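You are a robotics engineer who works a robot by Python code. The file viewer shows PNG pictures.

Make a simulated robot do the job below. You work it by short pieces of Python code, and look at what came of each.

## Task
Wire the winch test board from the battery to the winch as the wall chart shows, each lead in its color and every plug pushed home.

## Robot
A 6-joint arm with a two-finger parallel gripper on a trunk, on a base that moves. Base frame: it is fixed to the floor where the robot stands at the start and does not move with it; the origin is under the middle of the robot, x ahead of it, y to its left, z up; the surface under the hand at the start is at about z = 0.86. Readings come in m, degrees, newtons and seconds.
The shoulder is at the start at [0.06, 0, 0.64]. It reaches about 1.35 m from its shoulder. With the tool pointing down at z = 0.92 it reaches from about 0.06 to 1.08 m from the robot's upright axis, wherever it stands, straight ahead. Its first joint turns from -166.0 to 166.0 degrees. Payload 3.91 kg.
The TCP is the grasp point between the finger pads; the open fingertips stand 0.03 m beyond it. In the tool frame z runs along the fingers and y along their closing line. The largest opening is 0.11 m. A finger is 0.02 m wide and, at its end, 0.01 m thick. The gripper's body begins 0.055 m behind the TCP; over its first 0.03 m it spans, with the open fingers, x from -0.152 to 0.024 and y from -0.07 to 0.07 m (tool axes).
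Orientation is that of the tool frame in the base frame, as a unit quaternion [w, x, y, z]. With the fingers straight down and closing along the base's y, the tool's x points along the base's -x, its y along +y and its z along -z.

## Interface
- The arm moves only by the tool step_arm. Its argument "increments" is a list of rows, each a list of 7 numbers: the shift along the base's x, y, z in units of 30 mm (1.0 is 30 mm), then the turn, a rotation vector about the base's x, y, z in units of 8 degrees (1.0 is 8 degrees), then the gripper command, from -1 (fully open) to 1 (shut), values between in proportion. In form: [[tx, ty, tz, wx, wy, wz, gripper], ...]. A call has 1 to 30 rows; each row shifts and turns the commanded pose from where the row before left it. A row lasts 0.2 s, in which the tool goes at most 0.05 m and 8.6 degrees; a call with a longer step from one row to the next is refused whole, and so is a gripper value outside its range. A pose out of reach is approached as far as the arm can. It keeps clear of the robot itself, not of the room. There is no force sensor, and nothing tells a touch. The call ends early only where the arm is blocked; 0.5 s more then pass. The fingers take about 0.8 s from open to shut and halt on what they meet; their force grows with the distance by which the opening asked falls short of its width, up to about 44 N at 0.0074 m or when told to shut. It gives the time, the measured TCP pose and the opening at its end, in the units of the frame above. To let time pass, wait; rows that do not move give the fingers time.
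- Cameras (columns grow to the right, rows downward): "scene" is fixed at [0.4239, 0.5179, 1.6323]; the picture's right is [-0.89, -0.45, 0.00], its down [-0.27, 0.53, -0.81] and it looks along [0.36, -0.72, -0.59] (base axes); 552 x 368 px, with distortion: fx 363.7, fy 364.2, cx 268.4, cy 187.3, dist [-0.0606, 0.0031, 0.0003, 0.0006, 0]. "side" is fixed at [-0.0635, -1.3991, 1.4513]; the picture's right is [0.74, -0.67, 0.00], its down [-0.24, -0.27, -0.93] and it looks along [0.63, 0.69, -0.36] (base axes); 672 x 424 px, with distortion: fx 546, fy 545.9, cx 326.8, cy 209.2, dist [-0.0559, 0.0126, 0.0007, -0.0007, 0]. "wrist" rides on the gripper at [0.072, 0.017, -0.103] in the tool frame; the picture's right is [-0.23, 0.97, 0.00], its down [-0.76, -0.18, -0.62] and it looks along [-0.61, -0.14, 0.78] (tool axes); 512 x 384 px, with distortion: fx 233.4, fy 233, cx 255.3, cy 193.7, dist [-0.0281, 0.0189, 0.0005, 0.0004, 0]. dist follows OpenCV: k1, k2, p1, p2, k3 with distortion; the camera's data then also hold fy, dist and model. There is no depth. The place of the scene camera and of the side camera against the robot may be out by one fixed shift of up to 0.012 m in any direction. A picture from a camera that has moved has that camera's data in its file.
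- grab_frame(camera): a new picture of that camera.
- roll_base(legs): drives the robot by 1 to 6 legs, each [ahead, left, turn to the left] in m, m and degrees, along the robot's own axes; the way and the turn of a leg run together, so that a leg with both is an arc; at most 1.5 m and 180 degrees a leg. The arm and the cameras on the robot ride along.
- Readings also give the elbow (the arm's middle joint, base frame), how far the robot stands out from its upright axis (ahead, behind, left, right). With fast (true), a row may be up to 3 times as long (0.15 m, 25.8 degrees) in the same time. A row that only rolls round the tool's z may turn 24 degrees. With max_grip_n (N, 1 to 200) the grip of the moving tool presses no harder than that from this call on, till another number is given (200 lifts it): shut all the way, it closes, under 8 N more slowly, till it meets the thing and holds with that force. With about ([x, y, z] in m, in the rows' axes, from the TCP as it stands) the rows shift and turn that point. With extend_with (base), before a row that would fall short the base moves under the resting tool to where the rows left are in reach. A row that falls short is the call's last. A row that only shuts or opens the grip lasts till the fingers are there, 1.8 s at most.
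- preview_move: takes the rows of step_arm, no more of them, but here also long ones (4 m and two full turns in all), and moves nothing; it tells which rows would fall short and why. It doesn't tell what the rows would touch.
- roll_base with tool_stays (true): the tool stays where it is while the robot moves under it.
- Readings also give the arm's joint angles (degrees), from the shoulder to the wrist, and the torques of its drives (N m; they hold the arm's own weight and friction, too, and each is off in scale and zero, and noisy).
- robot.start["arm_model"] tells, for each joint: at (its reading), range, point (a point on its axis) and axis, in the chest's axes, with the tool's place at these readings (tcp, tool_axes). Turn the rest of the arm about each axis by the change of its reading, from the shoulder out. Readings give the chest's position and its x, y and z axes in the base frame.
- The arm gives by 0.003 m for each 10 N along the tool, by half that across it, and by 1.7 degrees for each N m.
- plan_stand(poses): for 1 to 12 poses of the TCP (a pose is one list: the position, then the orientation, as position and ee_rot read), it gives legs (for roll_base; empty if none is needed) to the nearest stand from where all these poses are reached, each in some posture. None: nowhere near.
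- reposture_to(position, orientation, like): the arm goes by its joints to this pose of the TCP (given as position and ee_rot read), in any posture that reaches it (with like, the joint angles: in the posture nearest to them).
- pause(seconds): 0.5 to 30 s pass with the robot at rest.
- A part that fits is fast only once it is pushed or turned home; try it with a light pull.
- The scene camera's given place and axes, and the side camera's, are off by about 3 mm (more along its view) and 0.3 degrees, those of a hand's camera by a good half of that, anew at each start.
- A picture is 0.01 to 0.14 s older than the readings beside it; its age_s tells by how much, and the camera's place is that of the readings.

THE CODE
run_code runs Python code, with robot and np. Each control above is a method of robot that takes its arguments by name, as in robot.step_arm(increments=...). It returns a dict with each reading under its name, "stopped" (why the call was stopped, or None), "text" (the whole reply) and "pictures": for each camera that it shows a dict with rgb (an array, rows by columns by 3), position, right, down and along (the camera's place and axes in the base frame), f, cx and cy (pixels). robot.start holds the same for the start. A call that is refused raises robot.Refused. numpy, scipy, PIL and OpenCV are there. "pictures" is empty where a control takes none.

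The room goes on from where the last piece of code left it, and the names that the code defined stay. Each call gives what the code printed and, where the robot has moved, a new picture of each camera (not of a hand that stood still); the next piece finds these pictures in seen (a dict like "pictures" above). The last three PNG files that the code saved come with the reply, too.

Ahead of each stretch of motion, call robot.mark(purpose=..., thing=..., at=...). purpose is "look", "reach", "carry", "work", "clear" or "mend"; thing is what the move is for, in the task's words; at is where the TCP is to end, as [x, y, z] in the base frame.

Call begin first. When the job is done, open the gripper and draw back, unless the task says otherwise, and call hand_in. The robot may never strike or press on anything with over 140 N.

Request:
begin()

```text
The code runs in /workdir/runs/start0.
time_s: 0.0
position: [0.4527, -0.4134, 1.138]
ee_rot: [-0.002, 0.0, 1.0, -0.001]
opening: 0.1102
joint angles: [46.4, -1.7, 0.0, 84.7, -0.1, 96.8, -46.4]
joint torques: [0.88, -21.52, -1.17, -22.66, 0.58, -0.09, 0.49]
elbow: [0.0765, -0.0207, 1.2356]
robot x, y, heading: [-0.0018, 0.0016, 0.2]
stands out: [0.607, 0.305, 0.305, 0.483]
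chest position: [0.0607, -0.0014, 0.6401]
chest axes: [[1.0, 0.0, -0.0023], [0.0, 1.0, 0.0014], [0.0023, -0.0014, 1.0]]
at 0 s; pictures: scene, wrist, side
```

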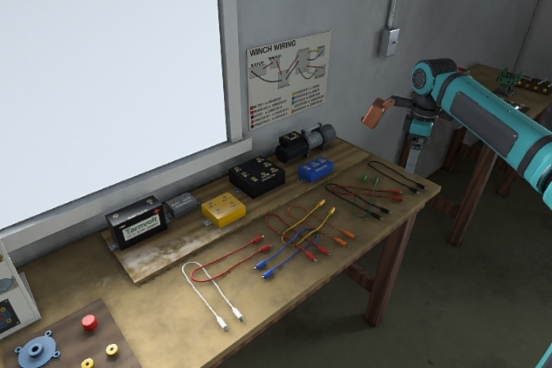

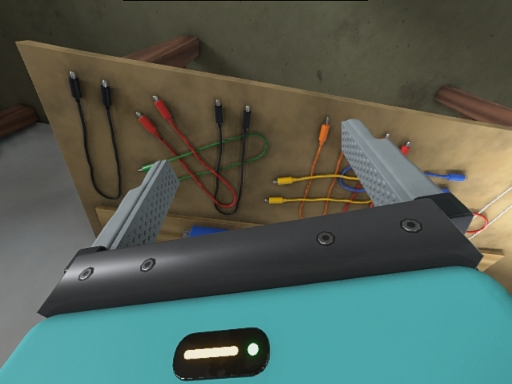

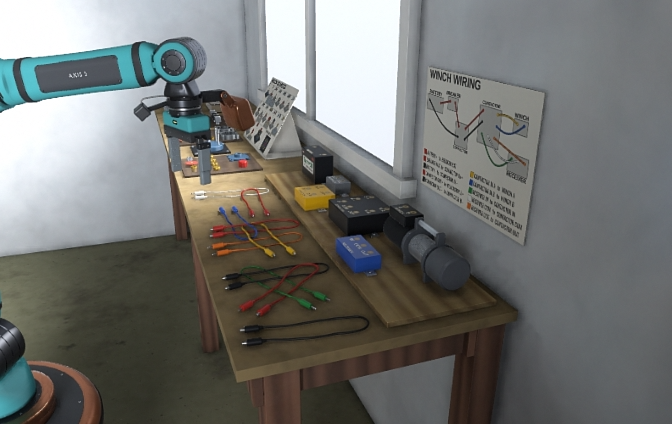

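```python
import cv2, json
from PIL import Image
print({k:v for k,v in robot.start.items() if k not in('pictures','text')})
for k,p in robot.start['pictures'].items():
    print(k,{a:b for a,b in p.items() if a!='rgb'})
def up(img,box,s,name):
    x0,y0,x1,y1=box
    im=cv2.resize(img[y0:y1,x0:x1],None,fx=s,fy=s,interpolation=cv2.INTER_CUBIC)
    Image.fromarray(im).save(name)
P=robot.start['pictures']
up(P['side']['rgb'],(410,55,560,255),6,'a.png')
up(P['scene']['rgb'],(90,110,450,345),4,'b.png')
up(P['side']['rgb'],(180,130,520,370),4,'c.png')
```

```text
{'stopped': None, 'time_s': 0.0, 'position': [0.4527, -0.4134, 1.138], 'ee_rot': [-0.002, 0.0, 1.0, -0.001], 'opening': 0.1102, 'joint angles': [46.4, -1.7, 0.0, 84.7, -0.1, 96.8, -46.4], 'joint torques': [0.88, -21.52, -1.17, -22.66, 0.58, -0.09, 0.49], 'elbow': [0.0765, -0.0207, 1.2356], 'robot x, y, heading': [-0.0018, 0.0016, 0.2], 'stands out': [0.607, 0.305, 0.305, 0.483], 'chest position': [0.0607, -0.0014, 0.6401], 'chest axes': [[1.0, 0.0, -0.0023], [0.0, 1.0, 0.0014], [0.0023, -0.0014, 1.0]], 'arm_model': {'at': [46.42, -1.65, 0.0, 84.74, -0.12, 96.8, -46.42], 'range': [[-164.0, 164.0], [-84.0, 118.0], [0.0, 0.0], [2.0, 147.0], [-164.0, 164.0], [-115.0, 115.0], [-172.0, 172.0]], 'point': [[-0.0011, 0.0007, -0.1493], [-0.0015, 0.0009, 0.0007], [-0.0054, 0.0048, 0.1784], [0.0173, -0.0194, 0.5946], [0.1331, -0.1412, 0.662], [0.3877, -0.4087, 0.7078], [0.3879, -0.409, 0.6378]], 'axis': [[0.0023, -0.0014, -1.0], [0.7244, 0.6894, 0.0007], [0.0, 0.0, 0.0], [0.7244, 0.6894, 0.0007], [0.6841, -0.7189, 0.1229], [0.7245, 0.6892, -0.0013], [0.0021, -0.0042, -1.0]], 'slides': [False, False, False, False, False, False, False], 'tcp': [0.3881, -0.4096, 0.5028], 'tool_axes': [[-1.0, 0.0002, -0.0021], [0.0002, 1.0, -0.0042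], [0.0021, -0.0042, -1.0]]}}
scene {'position': array([0.4239, 0.5179, 1.6323]), 'right': array([-0.8924, -0.4512,  0.    ]), 'down': array([-0.266 ,  0.5262, -0.8076]), 'along': array([ 0.3644, -0.7208, -0.5897]), 'f': 363.7, 'cx': 268.4, 'cy': 187.3, 'fy': 364.2, 'dist': array([-0.0606,  0.0031,  0.0003,  0.0006,  0.    ]), 'model': 'radial', 'age_s': 0.035}
wrist {'position': array([ 0.3811, -0.3963,  1.2425]), 'right': array([ 0.227 ,  0.9739, -0.0027]), 'down': array([ 0.7641, -0.1763,  0.6205]), 'along': array([ 0.6038, -0.1429, -0.7842]), 'f': 233.4, 'cx': 255.3, 'cy': 193.7, 'fy': 233.0, 'dist': array([-0.0281,  0.0189,  0.0005,  0.0004,  0.    ]), 'model': 'radial', 'age_s': 0.034}
side {'position': array([-0.0635, -1.3991,  1.4513]), 'right': array([ 0.7407, -0.6718,  0.    ]), 'down': array([-0.241 , -0.2657, -0.9334]), 'along': array([ 0.6271,  0.6914, -0.3587]), 'f': 546.0, 'cx': 326.8, 'cy': 209.2, 'fy': 545.9, 'dist': array([-0.0559,  0.0126,  0.0007, -0.0007,  0.    ]), 'model': 'radial', 'age_s': 0.033}
at 0 s; pictures: a.png, b.png, c.png
```

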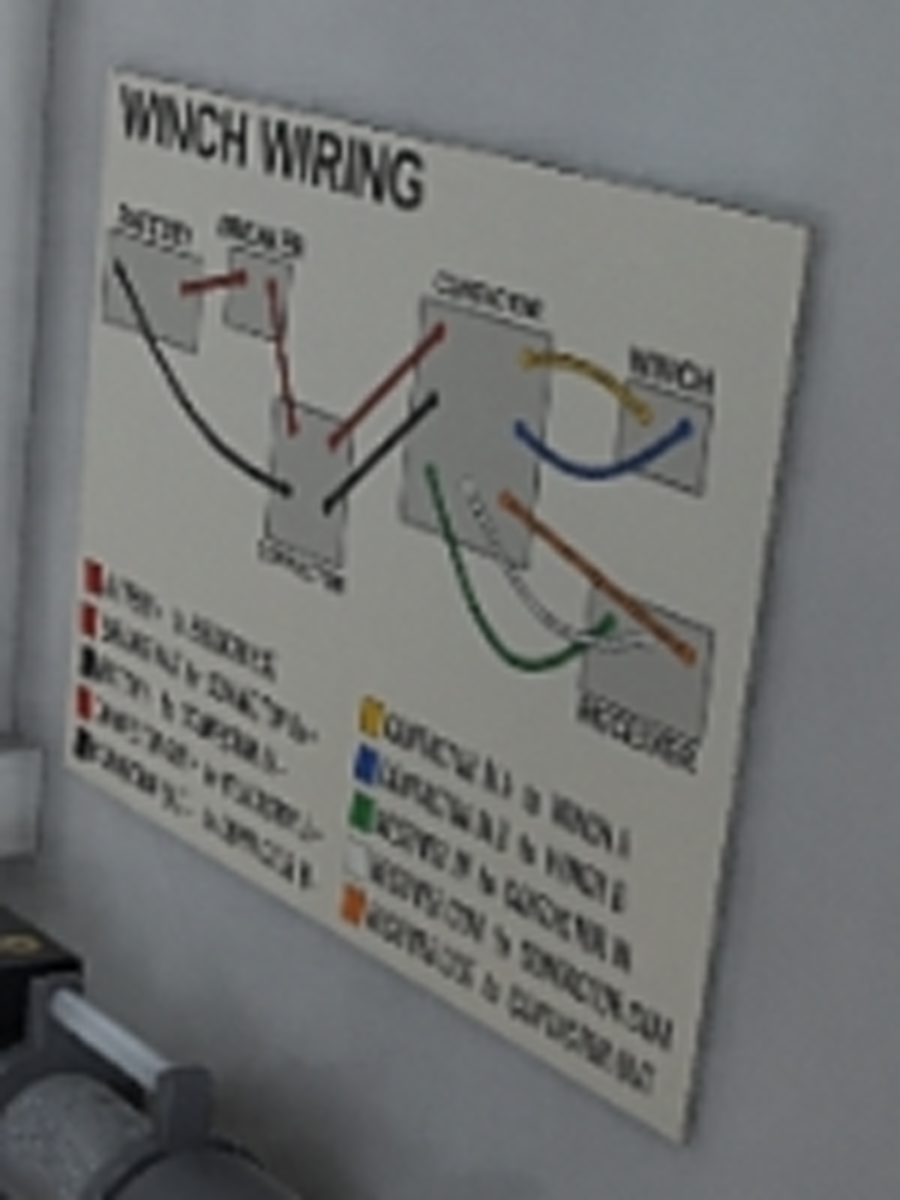

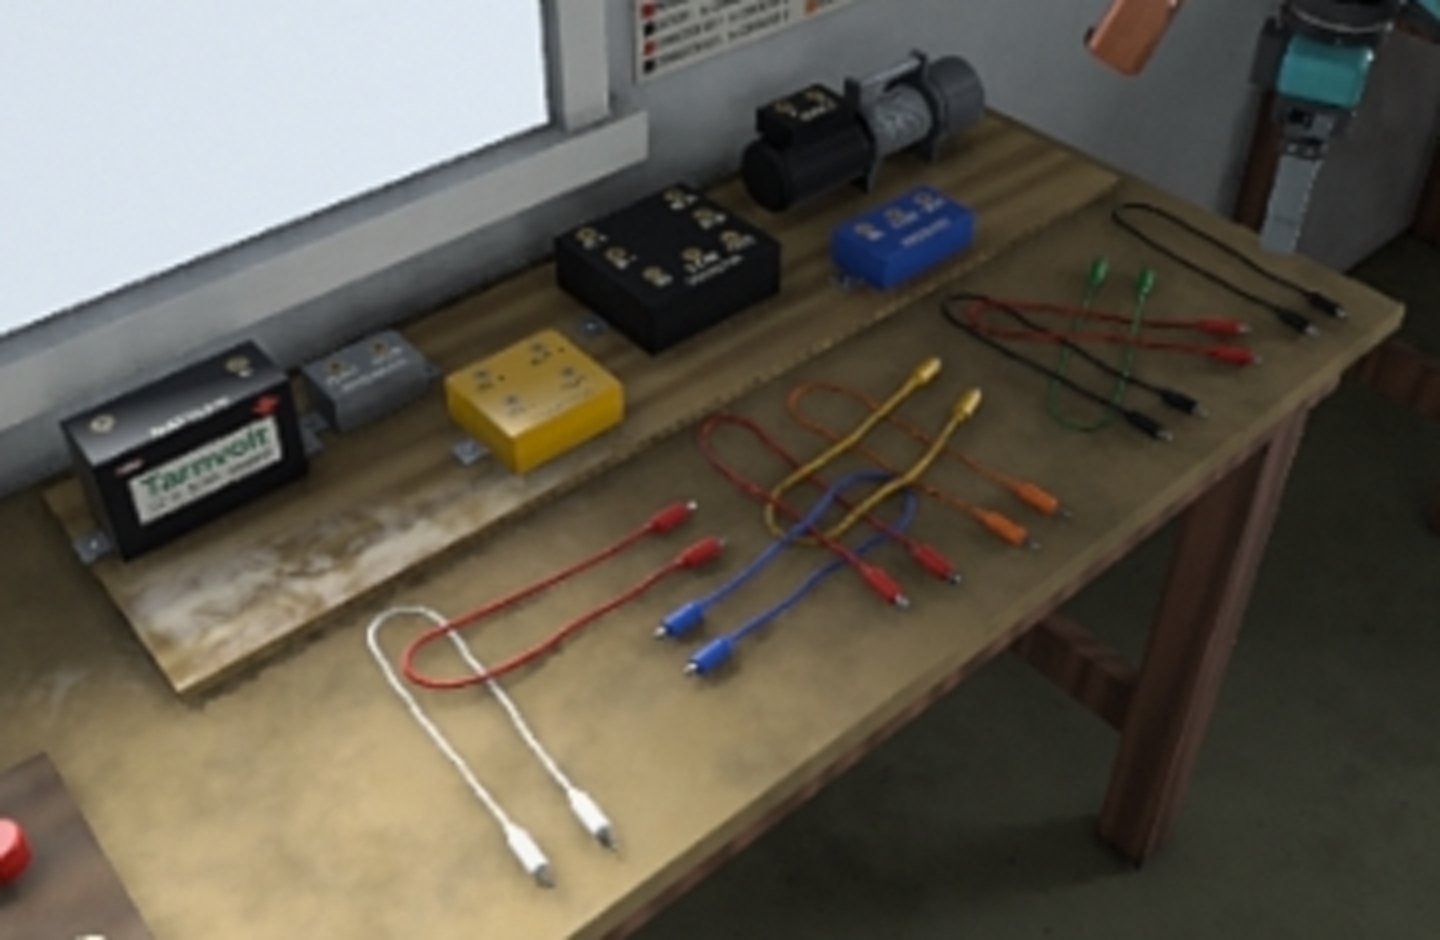

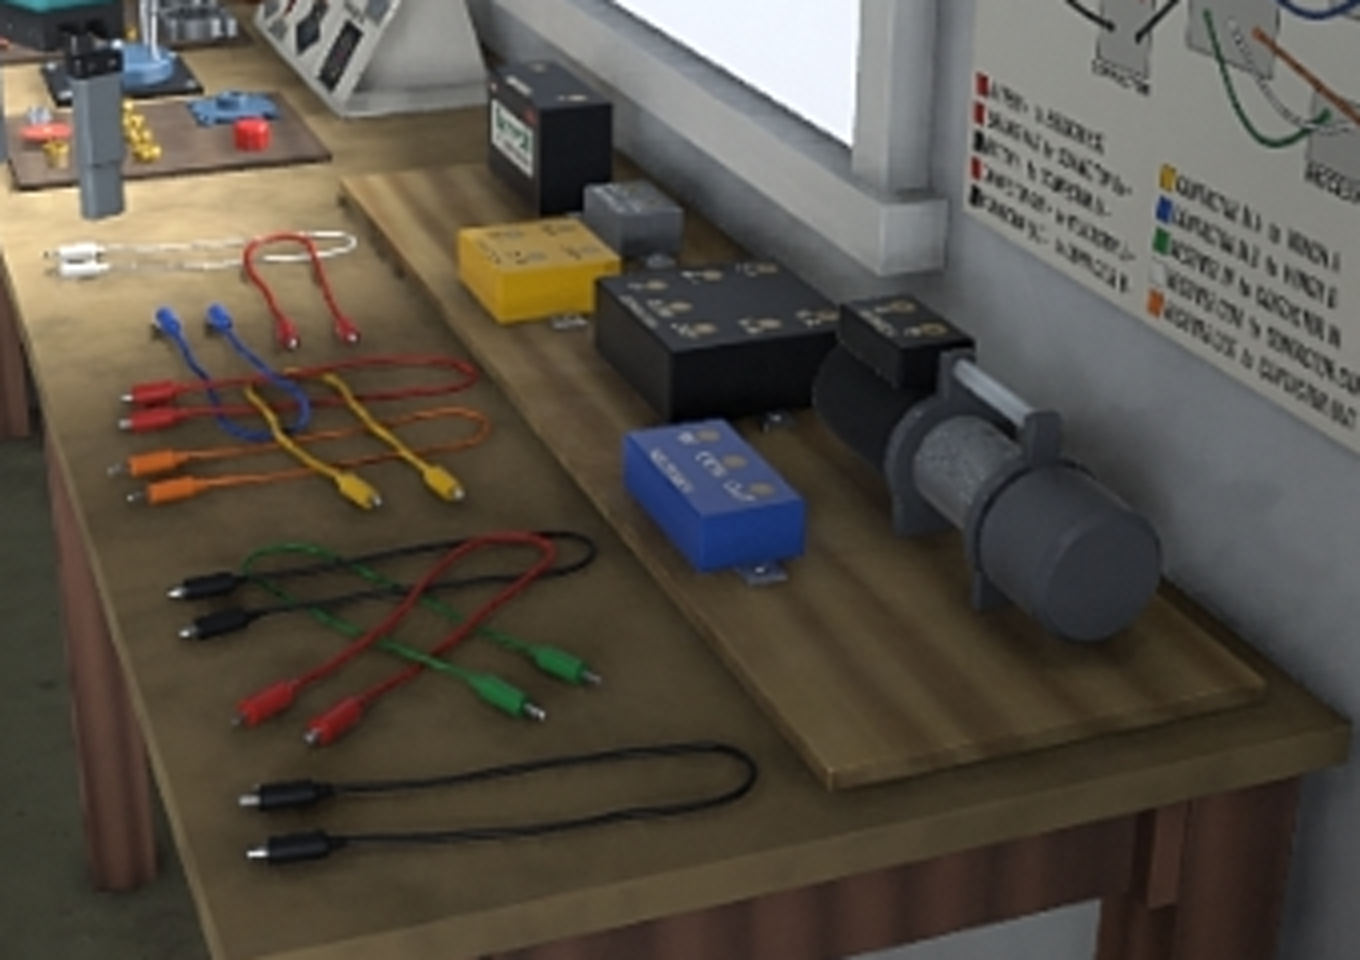

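```python
from scipy.spatial.transform import Rotation as Rot
def camK(p):
    K=np.array([[p['f'],0,p['cx']],[0,p.get('fy',p['f']),p['cy']],[0,0,1.]])
    R=np.array([p['right'],p['down'],p['along']],float)
    u,s,vt=np.linalg.svd(R); R=u@vt
    return K,np.array(p['dist'],float),R,np.array(p['position'],float)
def proj(p,X):
    K,d,R,C=camK(p); X=np.atleast_2d(np.array(X,float))
    uv,_=cv2.projectPoints((X-C)@R.T,np.zeros(3),np.zeros(3),K,d)
    return uv.reshape(-1,2)
def ray(p,uv):
    K,d,R,C=camK(p)
    n=cv2.undistortPointsIter(np.array(uv,float).reshape(-1,1,2),K,d,None,None,(3,50,1e-9)).reshape(2)
    v=R.T@np.array([n[0],n[1],1]); return C,v/np.linalg.norm(v)
def onz(p,uv,z):
    C,v=ray(p,uv); return C+v*(z-C[2])/v[2]
def tri(obs):
    A=np.zeros((3,3));b=np.zeros(3)
    for p,uv in obs:
        C,v=ray(p,uv);M=np.eye(3)-np.outer(v,v);A+=M;b+=M@C
    X=np.linalg.solve(A,b)
    return X,[np.round(proj(p,X)[0]-np.array(uv),1) for p,uv in obs]
np.set_printoptions(precision=4,suppress=True,linewidth=160)
fr={c:[robot.grab_frame(camera=c)['pictures'][c] for i in range(6)] for c in('scene','side','wrist')}
for c in fr: print(c,np.abs(fr[c][0]['rgb'].astype(float)-fr[c][1]['rgb']).mean())
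avg={c:np.mean([f['rgb'] for f in fr[c]],0).astype(np.uint8) for c in fr}
up(avg['scene'],(340,40,500,200),6,'a.png')
up(avg['side'],(110,25,280,200),6,'b.png')
up(avg['wrist'],(0,30,512,290),3,'c.png')
```

```text
scene 0.8001864104179794
side 0.7819414027403414
wrist 9.263788859049479
at 0 s; pictures: a.png, b.png, c.png
```

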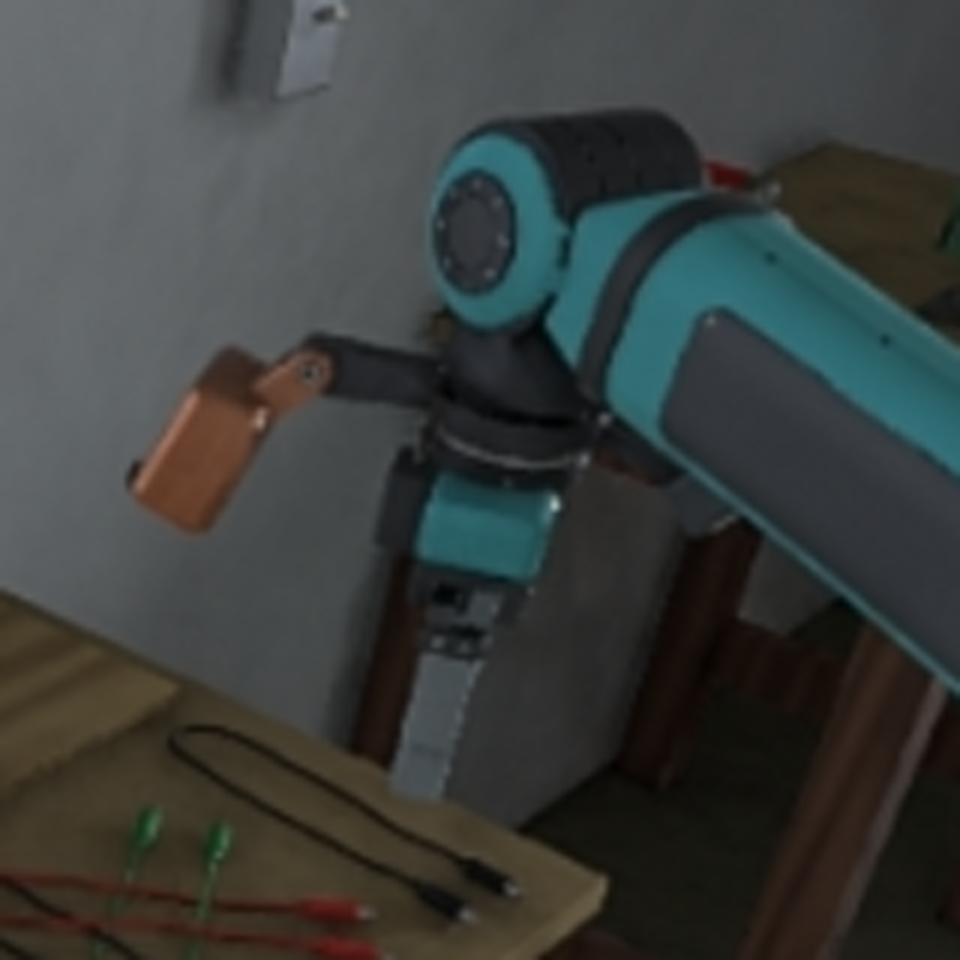

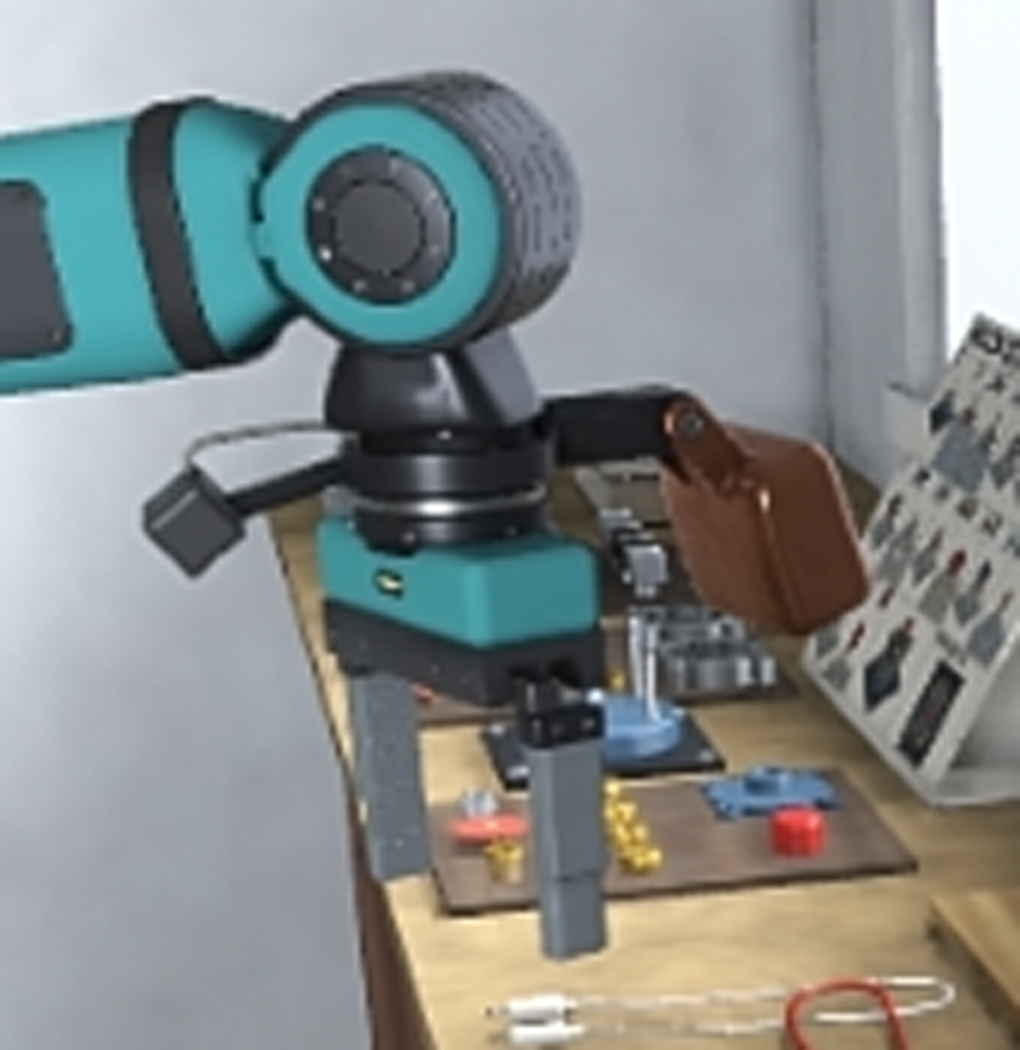

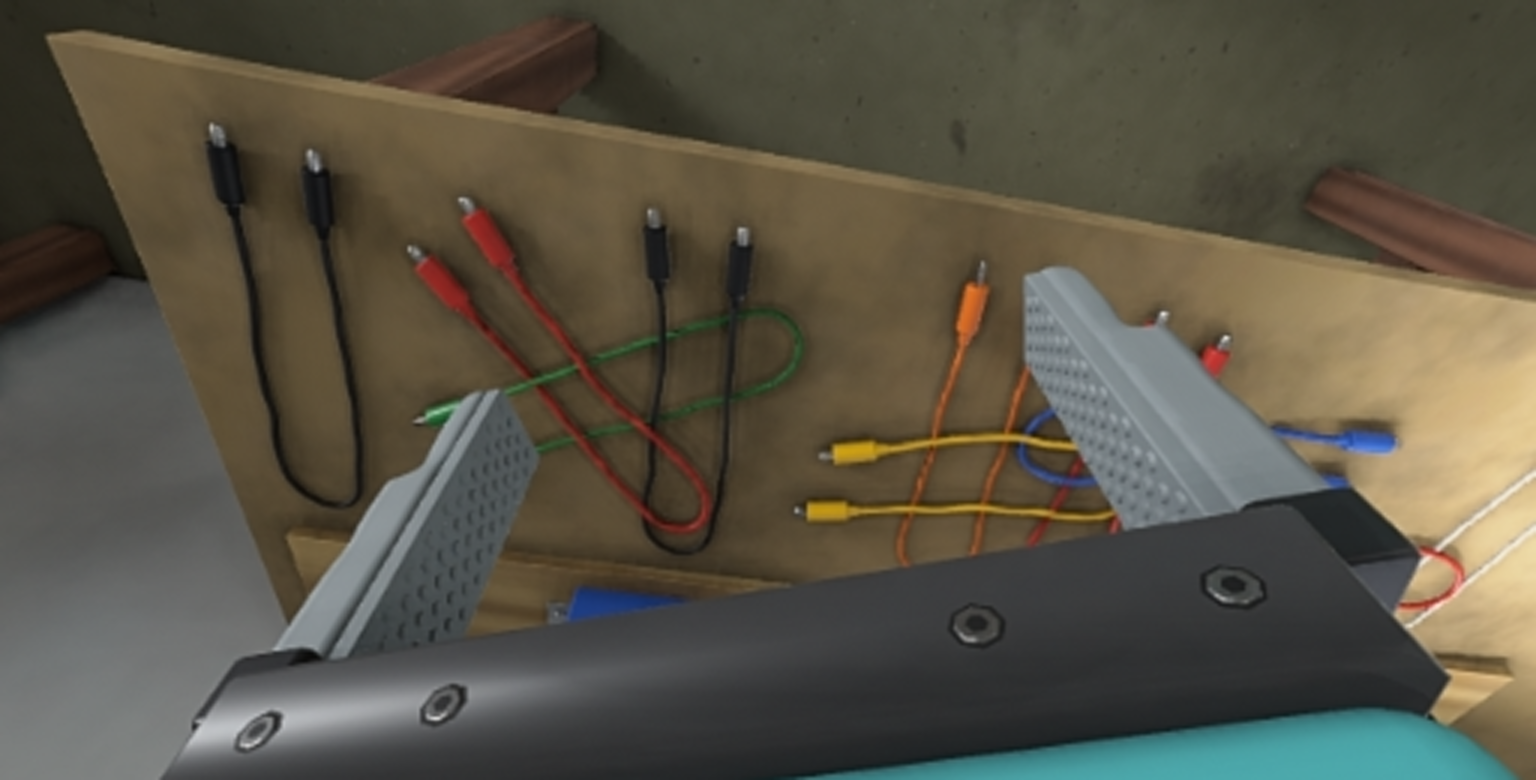

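```python
S,D,W=P['scene'],P['side'],P['wrist']
def b2(u,v): return ((u+.5)/4-.5+90,(v+.5)/4-.5+110)
def c2(u,v): return ((u+.5)/4-.5+180,(v+.5)/4-.5+130)
def w2(u,v): return ((u+.5)/3-.5,(v+.5)/3-.5+30)
pts={
'K1a':(b2(1325,303),c2(297,847),w2(226,178)),
'K1b':(b2(1293,320),c2(288,797),w2(319,200)),
'R1a':(b2(1218,326),c2(335,717),w2(441,281)),
'R1b':(b2(1233,354),c2(265,702),w2(487,237)),
'K2a':(b2(1180,402),c2(221,622),w2(657,252)),
'K2b':(b2(1145,424),c2(208,585),w2(740,270)),
'Ya':(b2(966,405),c2(355,489),w2(855,452)),
'Yb':(b2(925,372),c2(440,482),w2(828,511)),
'Oa':(b2(1037,498),c2(172,490),w2(972,308)),
}
for k,(a,b,c) in pts.items():
    print(k,tri([(S,a),(D,b)]),tri([(S,a),(D,b),(W,c)]))
sk={'recIN':(b2(866,231),c2(706,436)),'recCOM':(b2(897,215),c2(733,461)),'recOUT':(b2(927,200),c2(762,488)),
'wA':(b2(787,108),c2(899,305)),'wB':(b2(817,97),c2(930,329)),
'cIN':(b2(655,274),c2(648,285)),'cCOM':(b2(694,255),c2(675,306)),'cOUT':(b2(730,237),c2(701,329)),
'cM2':(b2(707,214),c2(765,323)),'cM1':(b2(675,195),c2(823,316)),'cB-':(b2(617,254),c2(709,274)),'cB+':(b2(586,235),c2(762,269)),
}
for k,(a,b) in sk.items(): print(k,tri([(S,a),(D,b)]))
print('corner',tri([(S,b2(1117,178)),(D,c2(832,770))]))
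print('corner',tri([(S,b2(178,690)),(D,c2(341,180))]))
print('corner',tri([(S,b2(1403,302)),(W,w2(48,36))]))
print([f['rgb'].mean() for f in fr['wrist']])
```

```text
K1a (array([ 0.4074, -0.6809,  0.8648]), [array([0.2, 0.1]), array([ 0.3, -0.2])]) (array([ 0.4075, -0.6837,  0.8661]), [array([ 0.3, -0.6]), array([ 1.2, -0.1]), array([ 1.6, -1.6])])
K1b (array([ 0.4295, -0.6423,  0.8634]), [array([0.2, 0.2]), array([ 0.4, -0.3])]) (array([ 0.429 , -0.6454,  0.8645]), [array([ 0.6, -0.5]), array([ 1.1, -0. ]), array([ 1.8, -0.9])])
R1a (array([ 0.4883, -0.6001,  0.8648]), [array([0.2, 0.2]), array([ 0.5, -0.3])]) (array([ 0.486 , -0.6045,  0.8657]), [array([ 1.2, -0.4]), array([0.8, 0.5]), array([2.6, 0.8])])
R1b (array([ 0.469 , -0.5649,  0.8652]), [array([0.1, 0.1]), array([ 0.2, -0.2])]) (array([ 0.4678, -0.5684,  0.8659]), [array([ 0.7, -0.5]), array([0.7, 0.4]), array([ 1.9, -0.1])])
K2a (array([ 0.4972, -0.4793,  0.8655]), [array([-0.1, -0.1]), array([-0.2,  0.2])]) (array([ 0.4964, -0.4827,  0.8657]), [array([ 0.3, -0.7]), array([0.3, 0.8]), array([ 1.6, -0.2])])
K2b (array([ 0.5163, -0.4378,  0.8656]), [array([-0., -0.]), array([-0.,  0.])]) (array([ 0.5158, -0.4413,  0.8656]), [array([ 0.4, -0.6]), array([0.6, 0.6]), array([ 1.6, -0.5])])
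Ya (array([ 0.6535, -0.3933,  0.8667]), [array([0.1, 0.1]), array([ 0.2, -0.1])]) (array([ 0.6525, -0.3975,  0.8661]), [array([ 0.8, -0.4]), array([0.9, 0.8]), array([1.8, 0.2])])
Yb (array([ 0.6992, -0.4201,  0.8662]), [array([0. , 0.1]), array([ 0.1, -0.1])]) (array([ 0.6983, -0.4239,  0.8658]), [array([ 0.7, -0.4]), array([0.7, 0.7]), array([1.6, 0.1])])
Oa (array([ 0.5697, -0.315 ,  0.8648]), [array([0., 0.]), array([ 0., -0.])]) (array([ 0.569, -0.318,  0.864]), [array([ 0.5, -0.3]), array([0.5, 0.7]), array([1.5, 0.3])])
recIN (array([ 0.8068, -0.5449,  0.9055]), [array([-0.2, -0.3]), array([-0.3,  0.4])])
recCOM (array([ 0.7912, -0.5828,  0.9062]), [array([-0.2, -0.4]), array([-0.4,  0.5])])
recOUT (array([ 0.7757, -0.6208,  0.9065]), [array([-0.3, -0.5]), array([-0.6,  0.7])])
wA (array([ 0.9147, -0.6019,  0.9793]), [array([-0.2, -0.4]), array([-0.3,  0.5])])
wB (array([ 0.8998, -0.6384,  0.9776]), [array([-0.2, -0.4]), array([-0.4,  0.6])])
cIN (array([ 0.9285, -0.3676,  0.927 ]), [array([0.1, 0.2]), array([ 0.2, -0.2])])
cCOM (array([ 0.9133, -0.4096,  0.9265]), [array([0., 0.]), array([ 0., -0.])])
cOUT (array([ 0.8982, -0.45  ,  0.9256]), [array([0.1, 0.1]), array([ 0.1, -0.1])])
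cM2 (array([ 0.9338, -0.4739,  0.9268]), [array([-0. , -0.1]), array([-0.1,  0.1])])
cM1 (array([ 0.9746, -0.4895,  0.9263]), [array([0. , 0.1]), array([ 0.1, -0.1])])
cB- (array([ 0.9742, -0.3811,  0.9268]), [array([-0.1, -0.1]), array([-0.1,  0.1])])
cB+ (array([ 1.014 , -0.3956,  0.9255]), [array([0. , 0.1]), array([ 0.1, -0.1])])
corner (array([ 0.6329, -0.8068,  0.8683]), [array([-0., -0.]), array([-0.,  0.])])
corner (array([1.0211, 0.1251, 0.8693]), [array([-0., -0.]), array([-0.,  0.])])
corner (array([ 0.3405, -0.7321,  0.8551]), [array([0.5, 0.1]), array([1.2, 1.4])])
[np.float64(91.59505547417535), np.float64(82.33132765028212), np.float64(101.25441148546007), np.float64(88.16201951768663), np.float64(89.73280843098958), np.float64(89.90993923611111)]
at 0 s; pictures: none, as the robot has not moved
```

```python
th=np.radians(-22.6)
U=np.array([np.cos(th),np.sin(th),0]);V=np.array([-np.sin(th),np.cos(th),0]);Z=np.array([0,0,1.])
B=np.array([U,V,Z]).T  # bench->base
def tb(X): return np.array(X)@B
def bt(X): return np.array(X)@B.T
def ortho(p,img,z,ur,vr,res=0.001,grid=0.05,name=None):
    us=np.arange(ur[1],ur[0],-res);vs=np.arange(vr[1],vr[0],-res)
    uu,vv=np.meshgrid(us,vs,indexing='ij')
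    X=bt(np.stack([uu,vv,np.full_like(uu,z)],-1).reshape(-1,3))
    K,d,R,C=camK(p);Xc=(X-C)@R.T
    x=Xc[:,0]/Xc[:,2];y=Xc[:,1]/Xc[:,2];r2=x*x+y*y
    f=1+d[0]*r2+d[1]*r2*r2
    xd=x*f+2*d[2]*x*y+d[3]*(r2+2*x*x);yd=y*f+d[2]*(r2+2*y*y)+2*d[3]*x*y
    mx=(K[0,0]*xd+K[0,2]);my=(K[1,1]*yd+K[1,2]);mx[(Xc[:,2]<=0)|(r2>3)]=-10
    o=cv2.remap(img,mx.reshape(uu.shape).astype(np.float32),my.reshape(uu.shape).astype(np.float32),cv2.INTER_CUBIC)
    if grid:
        for u in np.arange(np.ceil(ur[0]/grid)*grid,ur[1],grid):
            r=int(round((ur[1]-u)/res));cv2.putText(o,'%.2f'%u,(2,r+4),0,0.4,(255,255,255),1)
            for v in np.arange(np.ceil(vr[0]/grid)*grid,vr[1],grid):
                c=int(round((vr[1]-v)/res));cv2.drawMarker(o,(c,r),(0,255,255),0,5,1)
        for v in np.arange(np.ceil(vr[0]/grid)*grid,vr[1],grid):
            c=int(round((vr[1]-v)/res));cv2.putText(o,'%.2f'%v,(c-16,12),0,0.4,(255,255,255),1)
    if name: Image.fromarray(o).save(name)
    return o
def gam(im,g=0.7): return (255*(im/255.)**g).astype(np.uint8)
ortho(S,gam(avg['scene']),0.865,(0.55,1.25),(-0.6,0.6),0.0008,name='a.png')
ortho(D,gam(avg['side']),0.865,(0.55,1.25),(-0.6,0.6),0.0008,name='b.png')
src=np.float32([[110,68],[812,226],[686,1146],[64,770]]);src=(src+.5)/6-.5+[410,55]
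H=cv2.getPerspectiveTransform(src.astype(np.float32),np.float32([[0,0],[1200,0],[1200,900],[0,900]]))
Image.fromarray(cv2.warpPerspective(avg['side'],H,(1200,900),flags=cv2.INTER_CUBIC)).save('c.png')
for k,(a,b) in sk.items(): print(k,tb(tri([(S,a),(D,b)])[0]))
```

```text
recIN [ 0.9542 -0.193   0.9055]
recCOM [ 0.9544 -0.234   0.9062]
recOUT [ 0.9547 -0.275   0.9065]
wA [ 1.0757 -0.2041  0.9793]
wB [ 1.076  -0.2435  0.9776]
cIN [0.9985 0.0175 0.927 ]
cCOM [ 1.0006 -0.0272  0.9265]
cOUT [ 1.0022 -0.0702  0.9256]
cM2 [ 1.0442 -0.0787  0.9268]
cM1 [ 1.0879 -0.0774  0.9263]
cB- [1.0459 0.0226 0.9268]
cB+ [1.0881 0.0245 0.9255]
at 0 s; pictures: a.png, b.png, c.png
```

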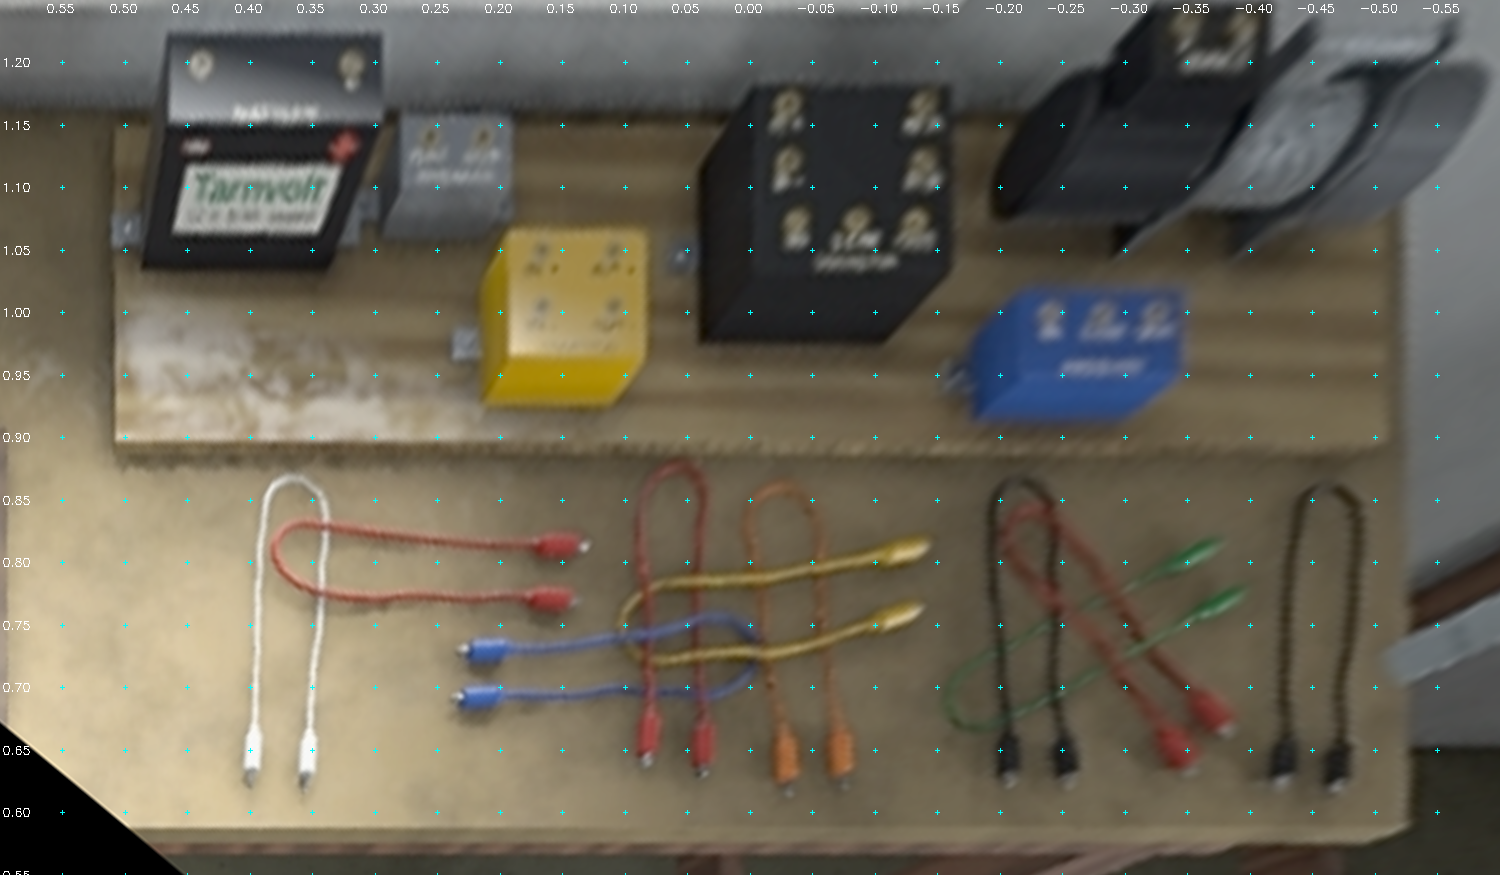

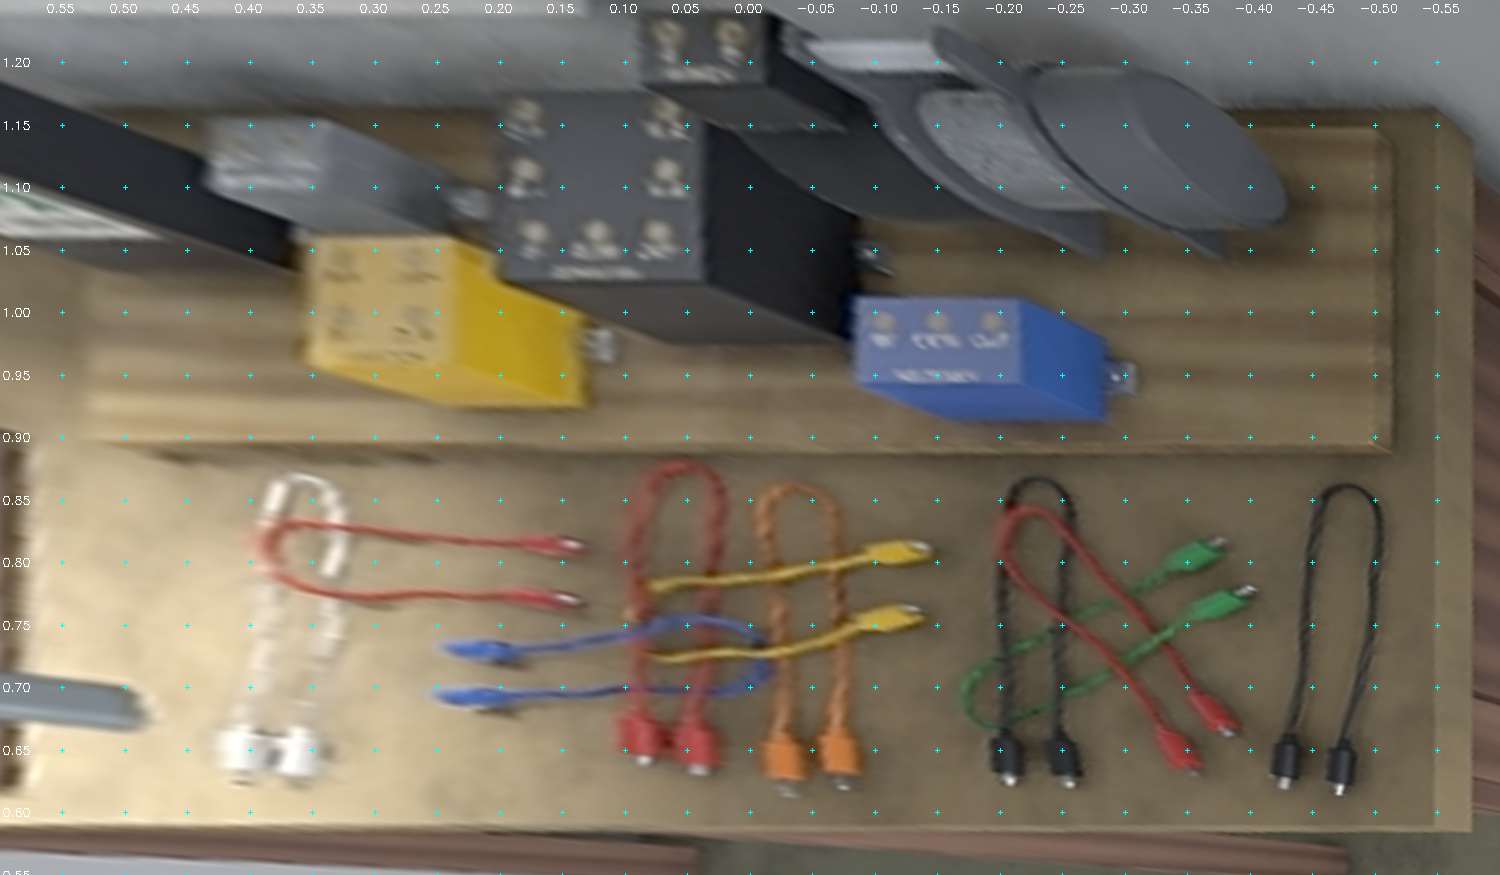

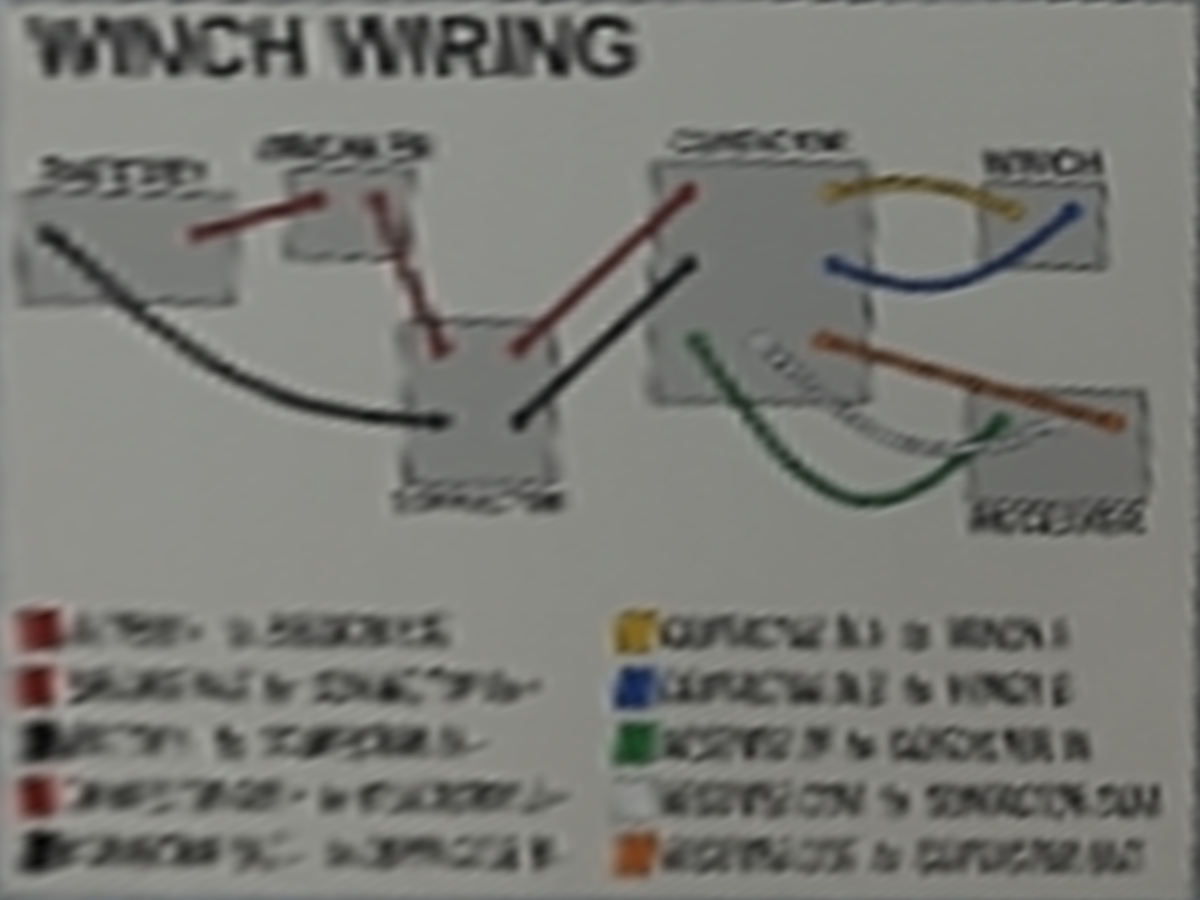

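```python
def q2R(q): return Rot.from_quat([q[1],q[2],q[3],q[0]]).as_matrix()
def R2q(R):
    q=Rot.from_matrix(R).as_quat(); return [q[3],q[0],q[1],q[2]]
p0=np.array(robot.start['position']);R0=q2R(robot.start['ee_rot'])
def boxc(c,h,R=np.eye(3)):
    return np.array([np.array(c)+R@(np.array(h)*[i,j,k]) for i in(-1,1) for j in(-1,1) for k in(-1,1)])
EDG=[(a,b) for a in range(8) for b in range(a+1,8) if bin(a^b).count('1')==1]
def overlay(p,img,box,s,boxes,name,pts=[]):
    x0,y0,x1,y1=box
    im=cv2.resize(img[y0:y1,x0:x1],None,fx=s,fy=s,interpolation=cv2.INTER_CUBIC)
    for bx in boxes:
        uv=(proj(p,bx)-[x0,y0]+.5)*s-.5
        for a,b in EDG: cv2.line(im,tuple(np.round(uv[a]).astype(int)),tuple(np.round(uv[b]).astype(int)),(255,255,0),1,cv2.LINE_AA)
    for X in pts:
        uv=(proj(p,X)[0]-[x0,y0]+.5)*s-.5
        cv2.drawMarker(im,tuple(np.round(uv).astype(int)),(0,255,255),0,9,1)
    Image.fromarray(im).save(name)
def a6(u,v): return ((u+.5)/6-.5+340,(v+.5)/6-.5+40)
def b6(u,v): return ((u+.5)/6-.5+110,(v+.5)/6-.5+25)
def tool_ony(p,uv,y):
    C,v=ray(p,uv);C=R0.T@(C-p0);v=R0.T@v;return C+v*(y-C[1])/v[1]
print('tips',proj(S,p0+R0@[0,.06,.03]),a6(415,795),proj(D,p0+R0@[0,-.06,.03]),b6(575,950),proj(D,p0+R0@[0,.06,.03]),b6(402,877))
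for y in(0.03,0.045,0.06):
    print(y)
    print(' scene',[tool_ony(S,a6(*q),y) for q in[(133,490),(205,533),(262,415),(195,390),(311,371)]])
    print(' side ',[tool_ony(D,b6(*q),-y) for q in[(805,635),(868,590),(825,447),(765,490),(688,422)]])
print('cam',[tool_ony(D,b6(*q),0.005) for q in[(195,577),(143,522),(192,465),(243,520)]])
```

```text
tips [[408.2544 171.0795]] (408.75, 172.08333333333334) [[206.7113 184.1756]] (205.41666666666669, 182.91666666666666) [[177.9225 171.2864]] (176.58333333333331, 170.75)
0.03
 scene [array([-0.1473,  0.03  , -0.0678]), array([-0.1128,  0.03  , -0.0546]), array([-0.0979,  0.03  , -0.1138]), array([-0.1275,  0.03  , -0.1192]), array([-0.0814,  0.03  , -0.1369])]
 side  [array([-0.1141, -0.03  , -0.0569]), array([-0.1417, -0.03  , -0.069 ]), array([-0.1263, -0.03  , -0.1214]), array([-0.1008, -0.03  , -0.1095]), array([-0.0718, -0.03  , -0.1359])]
0.045
 scene [array([-0.1443,  0.045 , -0.075 ]), array([-0.1104,  0.045 , -0.0619]), array([-0.0957,  0.045 , -0.1201]), array([-0.1249,  0.045 , -0.1255]), array([-0.0795,  0.045 , -0.1429])]
 side  [array([-0.1042, -0.045 , -0.0608]), array([-0.1313, -0.045 , -0.0727]), array([-0.1162, -0.045 , -0.1244]), array([-0.0911, -0.045 , -0.1127]), array([-0.0626, -0.045 , -0.1386])]
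0.06
 scene [array([-0.1413,  0.06  , -0.0821]), array([-0.108 ,  0.06  , -0.0693]), array([-0.0936,  0.06  , -0.1265]), array([-0.1222,  0.06  , -0.1318]), array([-0.0777,  0.06  , -0.1489])]
 side  [array([-0.0943, -0.06  , -0.0648]), array([-0.121 , -0.06  , -0.0765]), array([-0.1061, -0.06  , -0.1273]), array([-0.0814, -0.06  , -0.1158]), array([-0.0533, -0.06  , -0.1414])]
cam [array([ 0.0909,  0.005 , -0.1009]), array([ 0.1057,  0.005 , -0.1203]), array([ 0.0877,  0.005 , -0.1359]), array([ 0.0729,  0.005 , -0.1167])]
at 0 s; pictures: none, as the robot has not moved
```

```python
sk2={'yIN+':(b2(484,374),c2(566,230)),'yOUT+':(b2(539,346),c2(580,249)),'yIN-':(b2(514,403),c2(513,232)),'yOUT-':(b2(569,374),c2(527,252)),
'BAT':(b2(334,365),c2(634,190)),'AUX':(b2(381,344),c2(651,201)),'bat-':(b2(101,423),c2(541,67)),'bat+':(b2(237,364),c2(581,96))}
for k,(a,b) in sk2.items():
    X,r=tri([(S,a),(D,b)]);print(k,tb(X),r)
am=robot.start['arm_model']
JAT=np.array(am['at']);JR=np.array(am['range']);JP=np.array(am['point']);JA=np.array(am['axis'])
T0=np.eye(4);T0[:3,:3]=np.array(am['tool_axes']).T;T0[:3,3]=am['tcp']
CH=np.eye(4);CH[:3,:3]=np.array(robot.start['chest axes']).T;CH[:3,3]=robot.start['chest position']
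IDX=[0,1,3,4,5,6]
def fk(q,CH_=None,allp=False):
    T=(CH if CH_ is None else CH_).copy();ps=[]
    for i in IDX:
        a=JA[i]/np.linalg.norm(JA[i]);R=Rot.from_rotvec(a*np.radians(q[i]-JAT[i])).as_matrix()
        ps.append(T[:3,:3]@JP[i]+T[:3,3])
        M=np.eye(4);M[:3,:3]=R;M[:3,3]=JP[i]-R@JP[i];T=T@M
    T=T@T0
    return (T,ps) if allp else T
from scipy.optimize import least_squares
def ik(p,R,q0,CH_=None):
    def f(x):
        q=np.zeros(7);q[IDX]=x;T=fk(q,CH_)
        return np.r_[(T[:3,3]-p)*10,Rot.from_matrix(T[:3,:3]@R.T).as_rotvec()]
    r=least_squares(f,np.array(q0,float)[IDX],method='lm');q=np.zeros(7);q[IDX]=r.x
    return q,np.linalg.norm(r.fun)
def toolR(az,tilt):
    # az: bench azimuth (deg) of 'forward' (bracket side); tilt>0 tips the fingers forward
    Rd=np.diag([-1.,1,-1])
    return Rot.from_euler('z',np.degrees(th)+az,degrees=True).as_matrix()@Rot.from_euler('y',-tilt,degrees=True).as_matrix()@Rd
q0=np.array(robot.start['joint angles'])
print(toolR(22.6,0),toolR(22.6,62)[:,2])
GZ=0.025
for n,(u,v,z,az,t) in {'R3':(.77,.16,.865,90,-28),'W':(.65,.4,.865,0,-28),'B':(.7,.215,.865,-90,-28),'R2':(.66,.06,.865,0,-28),'Y':(.78,-.12,.865,100,-28),'K2':(.65,-.22,.865,0,-28),'R1':(.66,-.35,.865,40,-28),'G':(.78,-.36,.865,120,-28),'K1':(.64,-.45,.865,0,-28),
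  'bat-':(1.07,.45,.985,10,62),'BAT':(1.09,.26,.935,0,62),'B+':(1.088,.025,.945,0,62),'wB':(1.076,-.243,.995,0,62),'rOUT':(.955,-.275,.925,0,62),'wBhi':(1.076,-.243,1.1,0,62)}.items():
    R=toolR(az,t);p=bt([u,v,z])-R[:,2]*GZ
    q,e=ik(p,R,[20,20,0,70,0,60 if t>0 else 100,-az]);print(n,q.round(0),round(e,4),tb(fk(q,allp=True)[1][2]))
```

```text
yIN+ [0.998  0.1931 0.9108] [array([-0. , -0.1]), array([-0.,  0.])]
yOUT+ [0.9927 0.1421 0.9143] [array([0.3, 0.5]), array([ 0.4, -0.5])]
yIN- [0.9544 0.1951 0.9119] [array([-0.3, -0.6]), array([-0.5,  0.6])]
yOUT- [0.9503 0.1441 0.9145] [array([-0. , -0.1]), array([-0.1,  0.1])]
BAT [1.0869 0.2783 0.909 ] [array([0.1, 0.2]), array([ 0.2, -0.2])]
AUX [1.0849 0.2363 0.9117] [array([-0., -0.]), array([-0.,  0.])]
bat- [1.0685 0.4663 0.9665] [array([-0.2, -0.5]), array([-0.2,  0.3])]
bat+ [1.0685 0.3611 0.9665] [array([-0.3, -0.6]), array([-0.3,  0.5])]
[[-1.  0.  0.]
 [ 0.  1.  0.]
 [ 0.  0. -1.]] [ 0.8829 -0.     -0.4695]
R3 [  4.  17.   0.  91. -27.  83. -65.] 0.0 [0.2641 0.0942 1.1926]
W [-6. 21.  0. 85. 13. 99. 27.] 0.0 [0.2836 0.1452 1.1756]
B [ 15.   8.   0. 104.  30.  68.  86.] 0.0 [0.1774 0.0384 1.2224]
R2 [20. 13.  0. 96.  1. 99.  3.] 0.0 [0.2374 0.032  1.2066]
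Y [ 26.  13.   0.  97. -30.  67. -92.] 0.0 [0.231  0.0133 1.2086]
K2 [ 42.  16.   0.  92.  -9.  98. -18.] 0.0 [ 0.2533 -0.0461  1.1971]
R1 [ 46.  17.   0.  91. -25.  86. -59.] 0.0 [ 0.2536 -0.0652  1.1943]
G [  46.   15.    0.   94.  -21.   50. -132.] 0.0 [ 0.2366 -0.0559  1.2015]
K1 [ 57.  25.   0.  79. -16.  99. -34.] 0.0 [ 0.3    -0.1447  1.156 ]
bat- [ -3.  32.   0.  65. -34.  25.  39.] 0.0 [0.3757 0.1767 1.1169]
BAT [  7.  29.   0.  76. -46.  20.  52.] 0.0 [0.367  0.1115 1.1389]
B+ [22. 25.  0. 81. -1. 12.  1.] 0.0 [0.3461 0.0232 1.1591]
wB [ 41.  27.   0.  72.  40.  25. -46.] 0.0 [ 0.3522 -0.0741  1.1465]
rOUT [  46.   18.    0.   93.  428.   22. -437.] 0.0 [ 0.2675 -0.0683  1.1886]
wBhi [ 41.  27.   0.  61.  29.  34. -33.] 0.0 [ 0.354  -0.0747  1.1454]
at 0 s; pictures: none, as the robot has not moved
```

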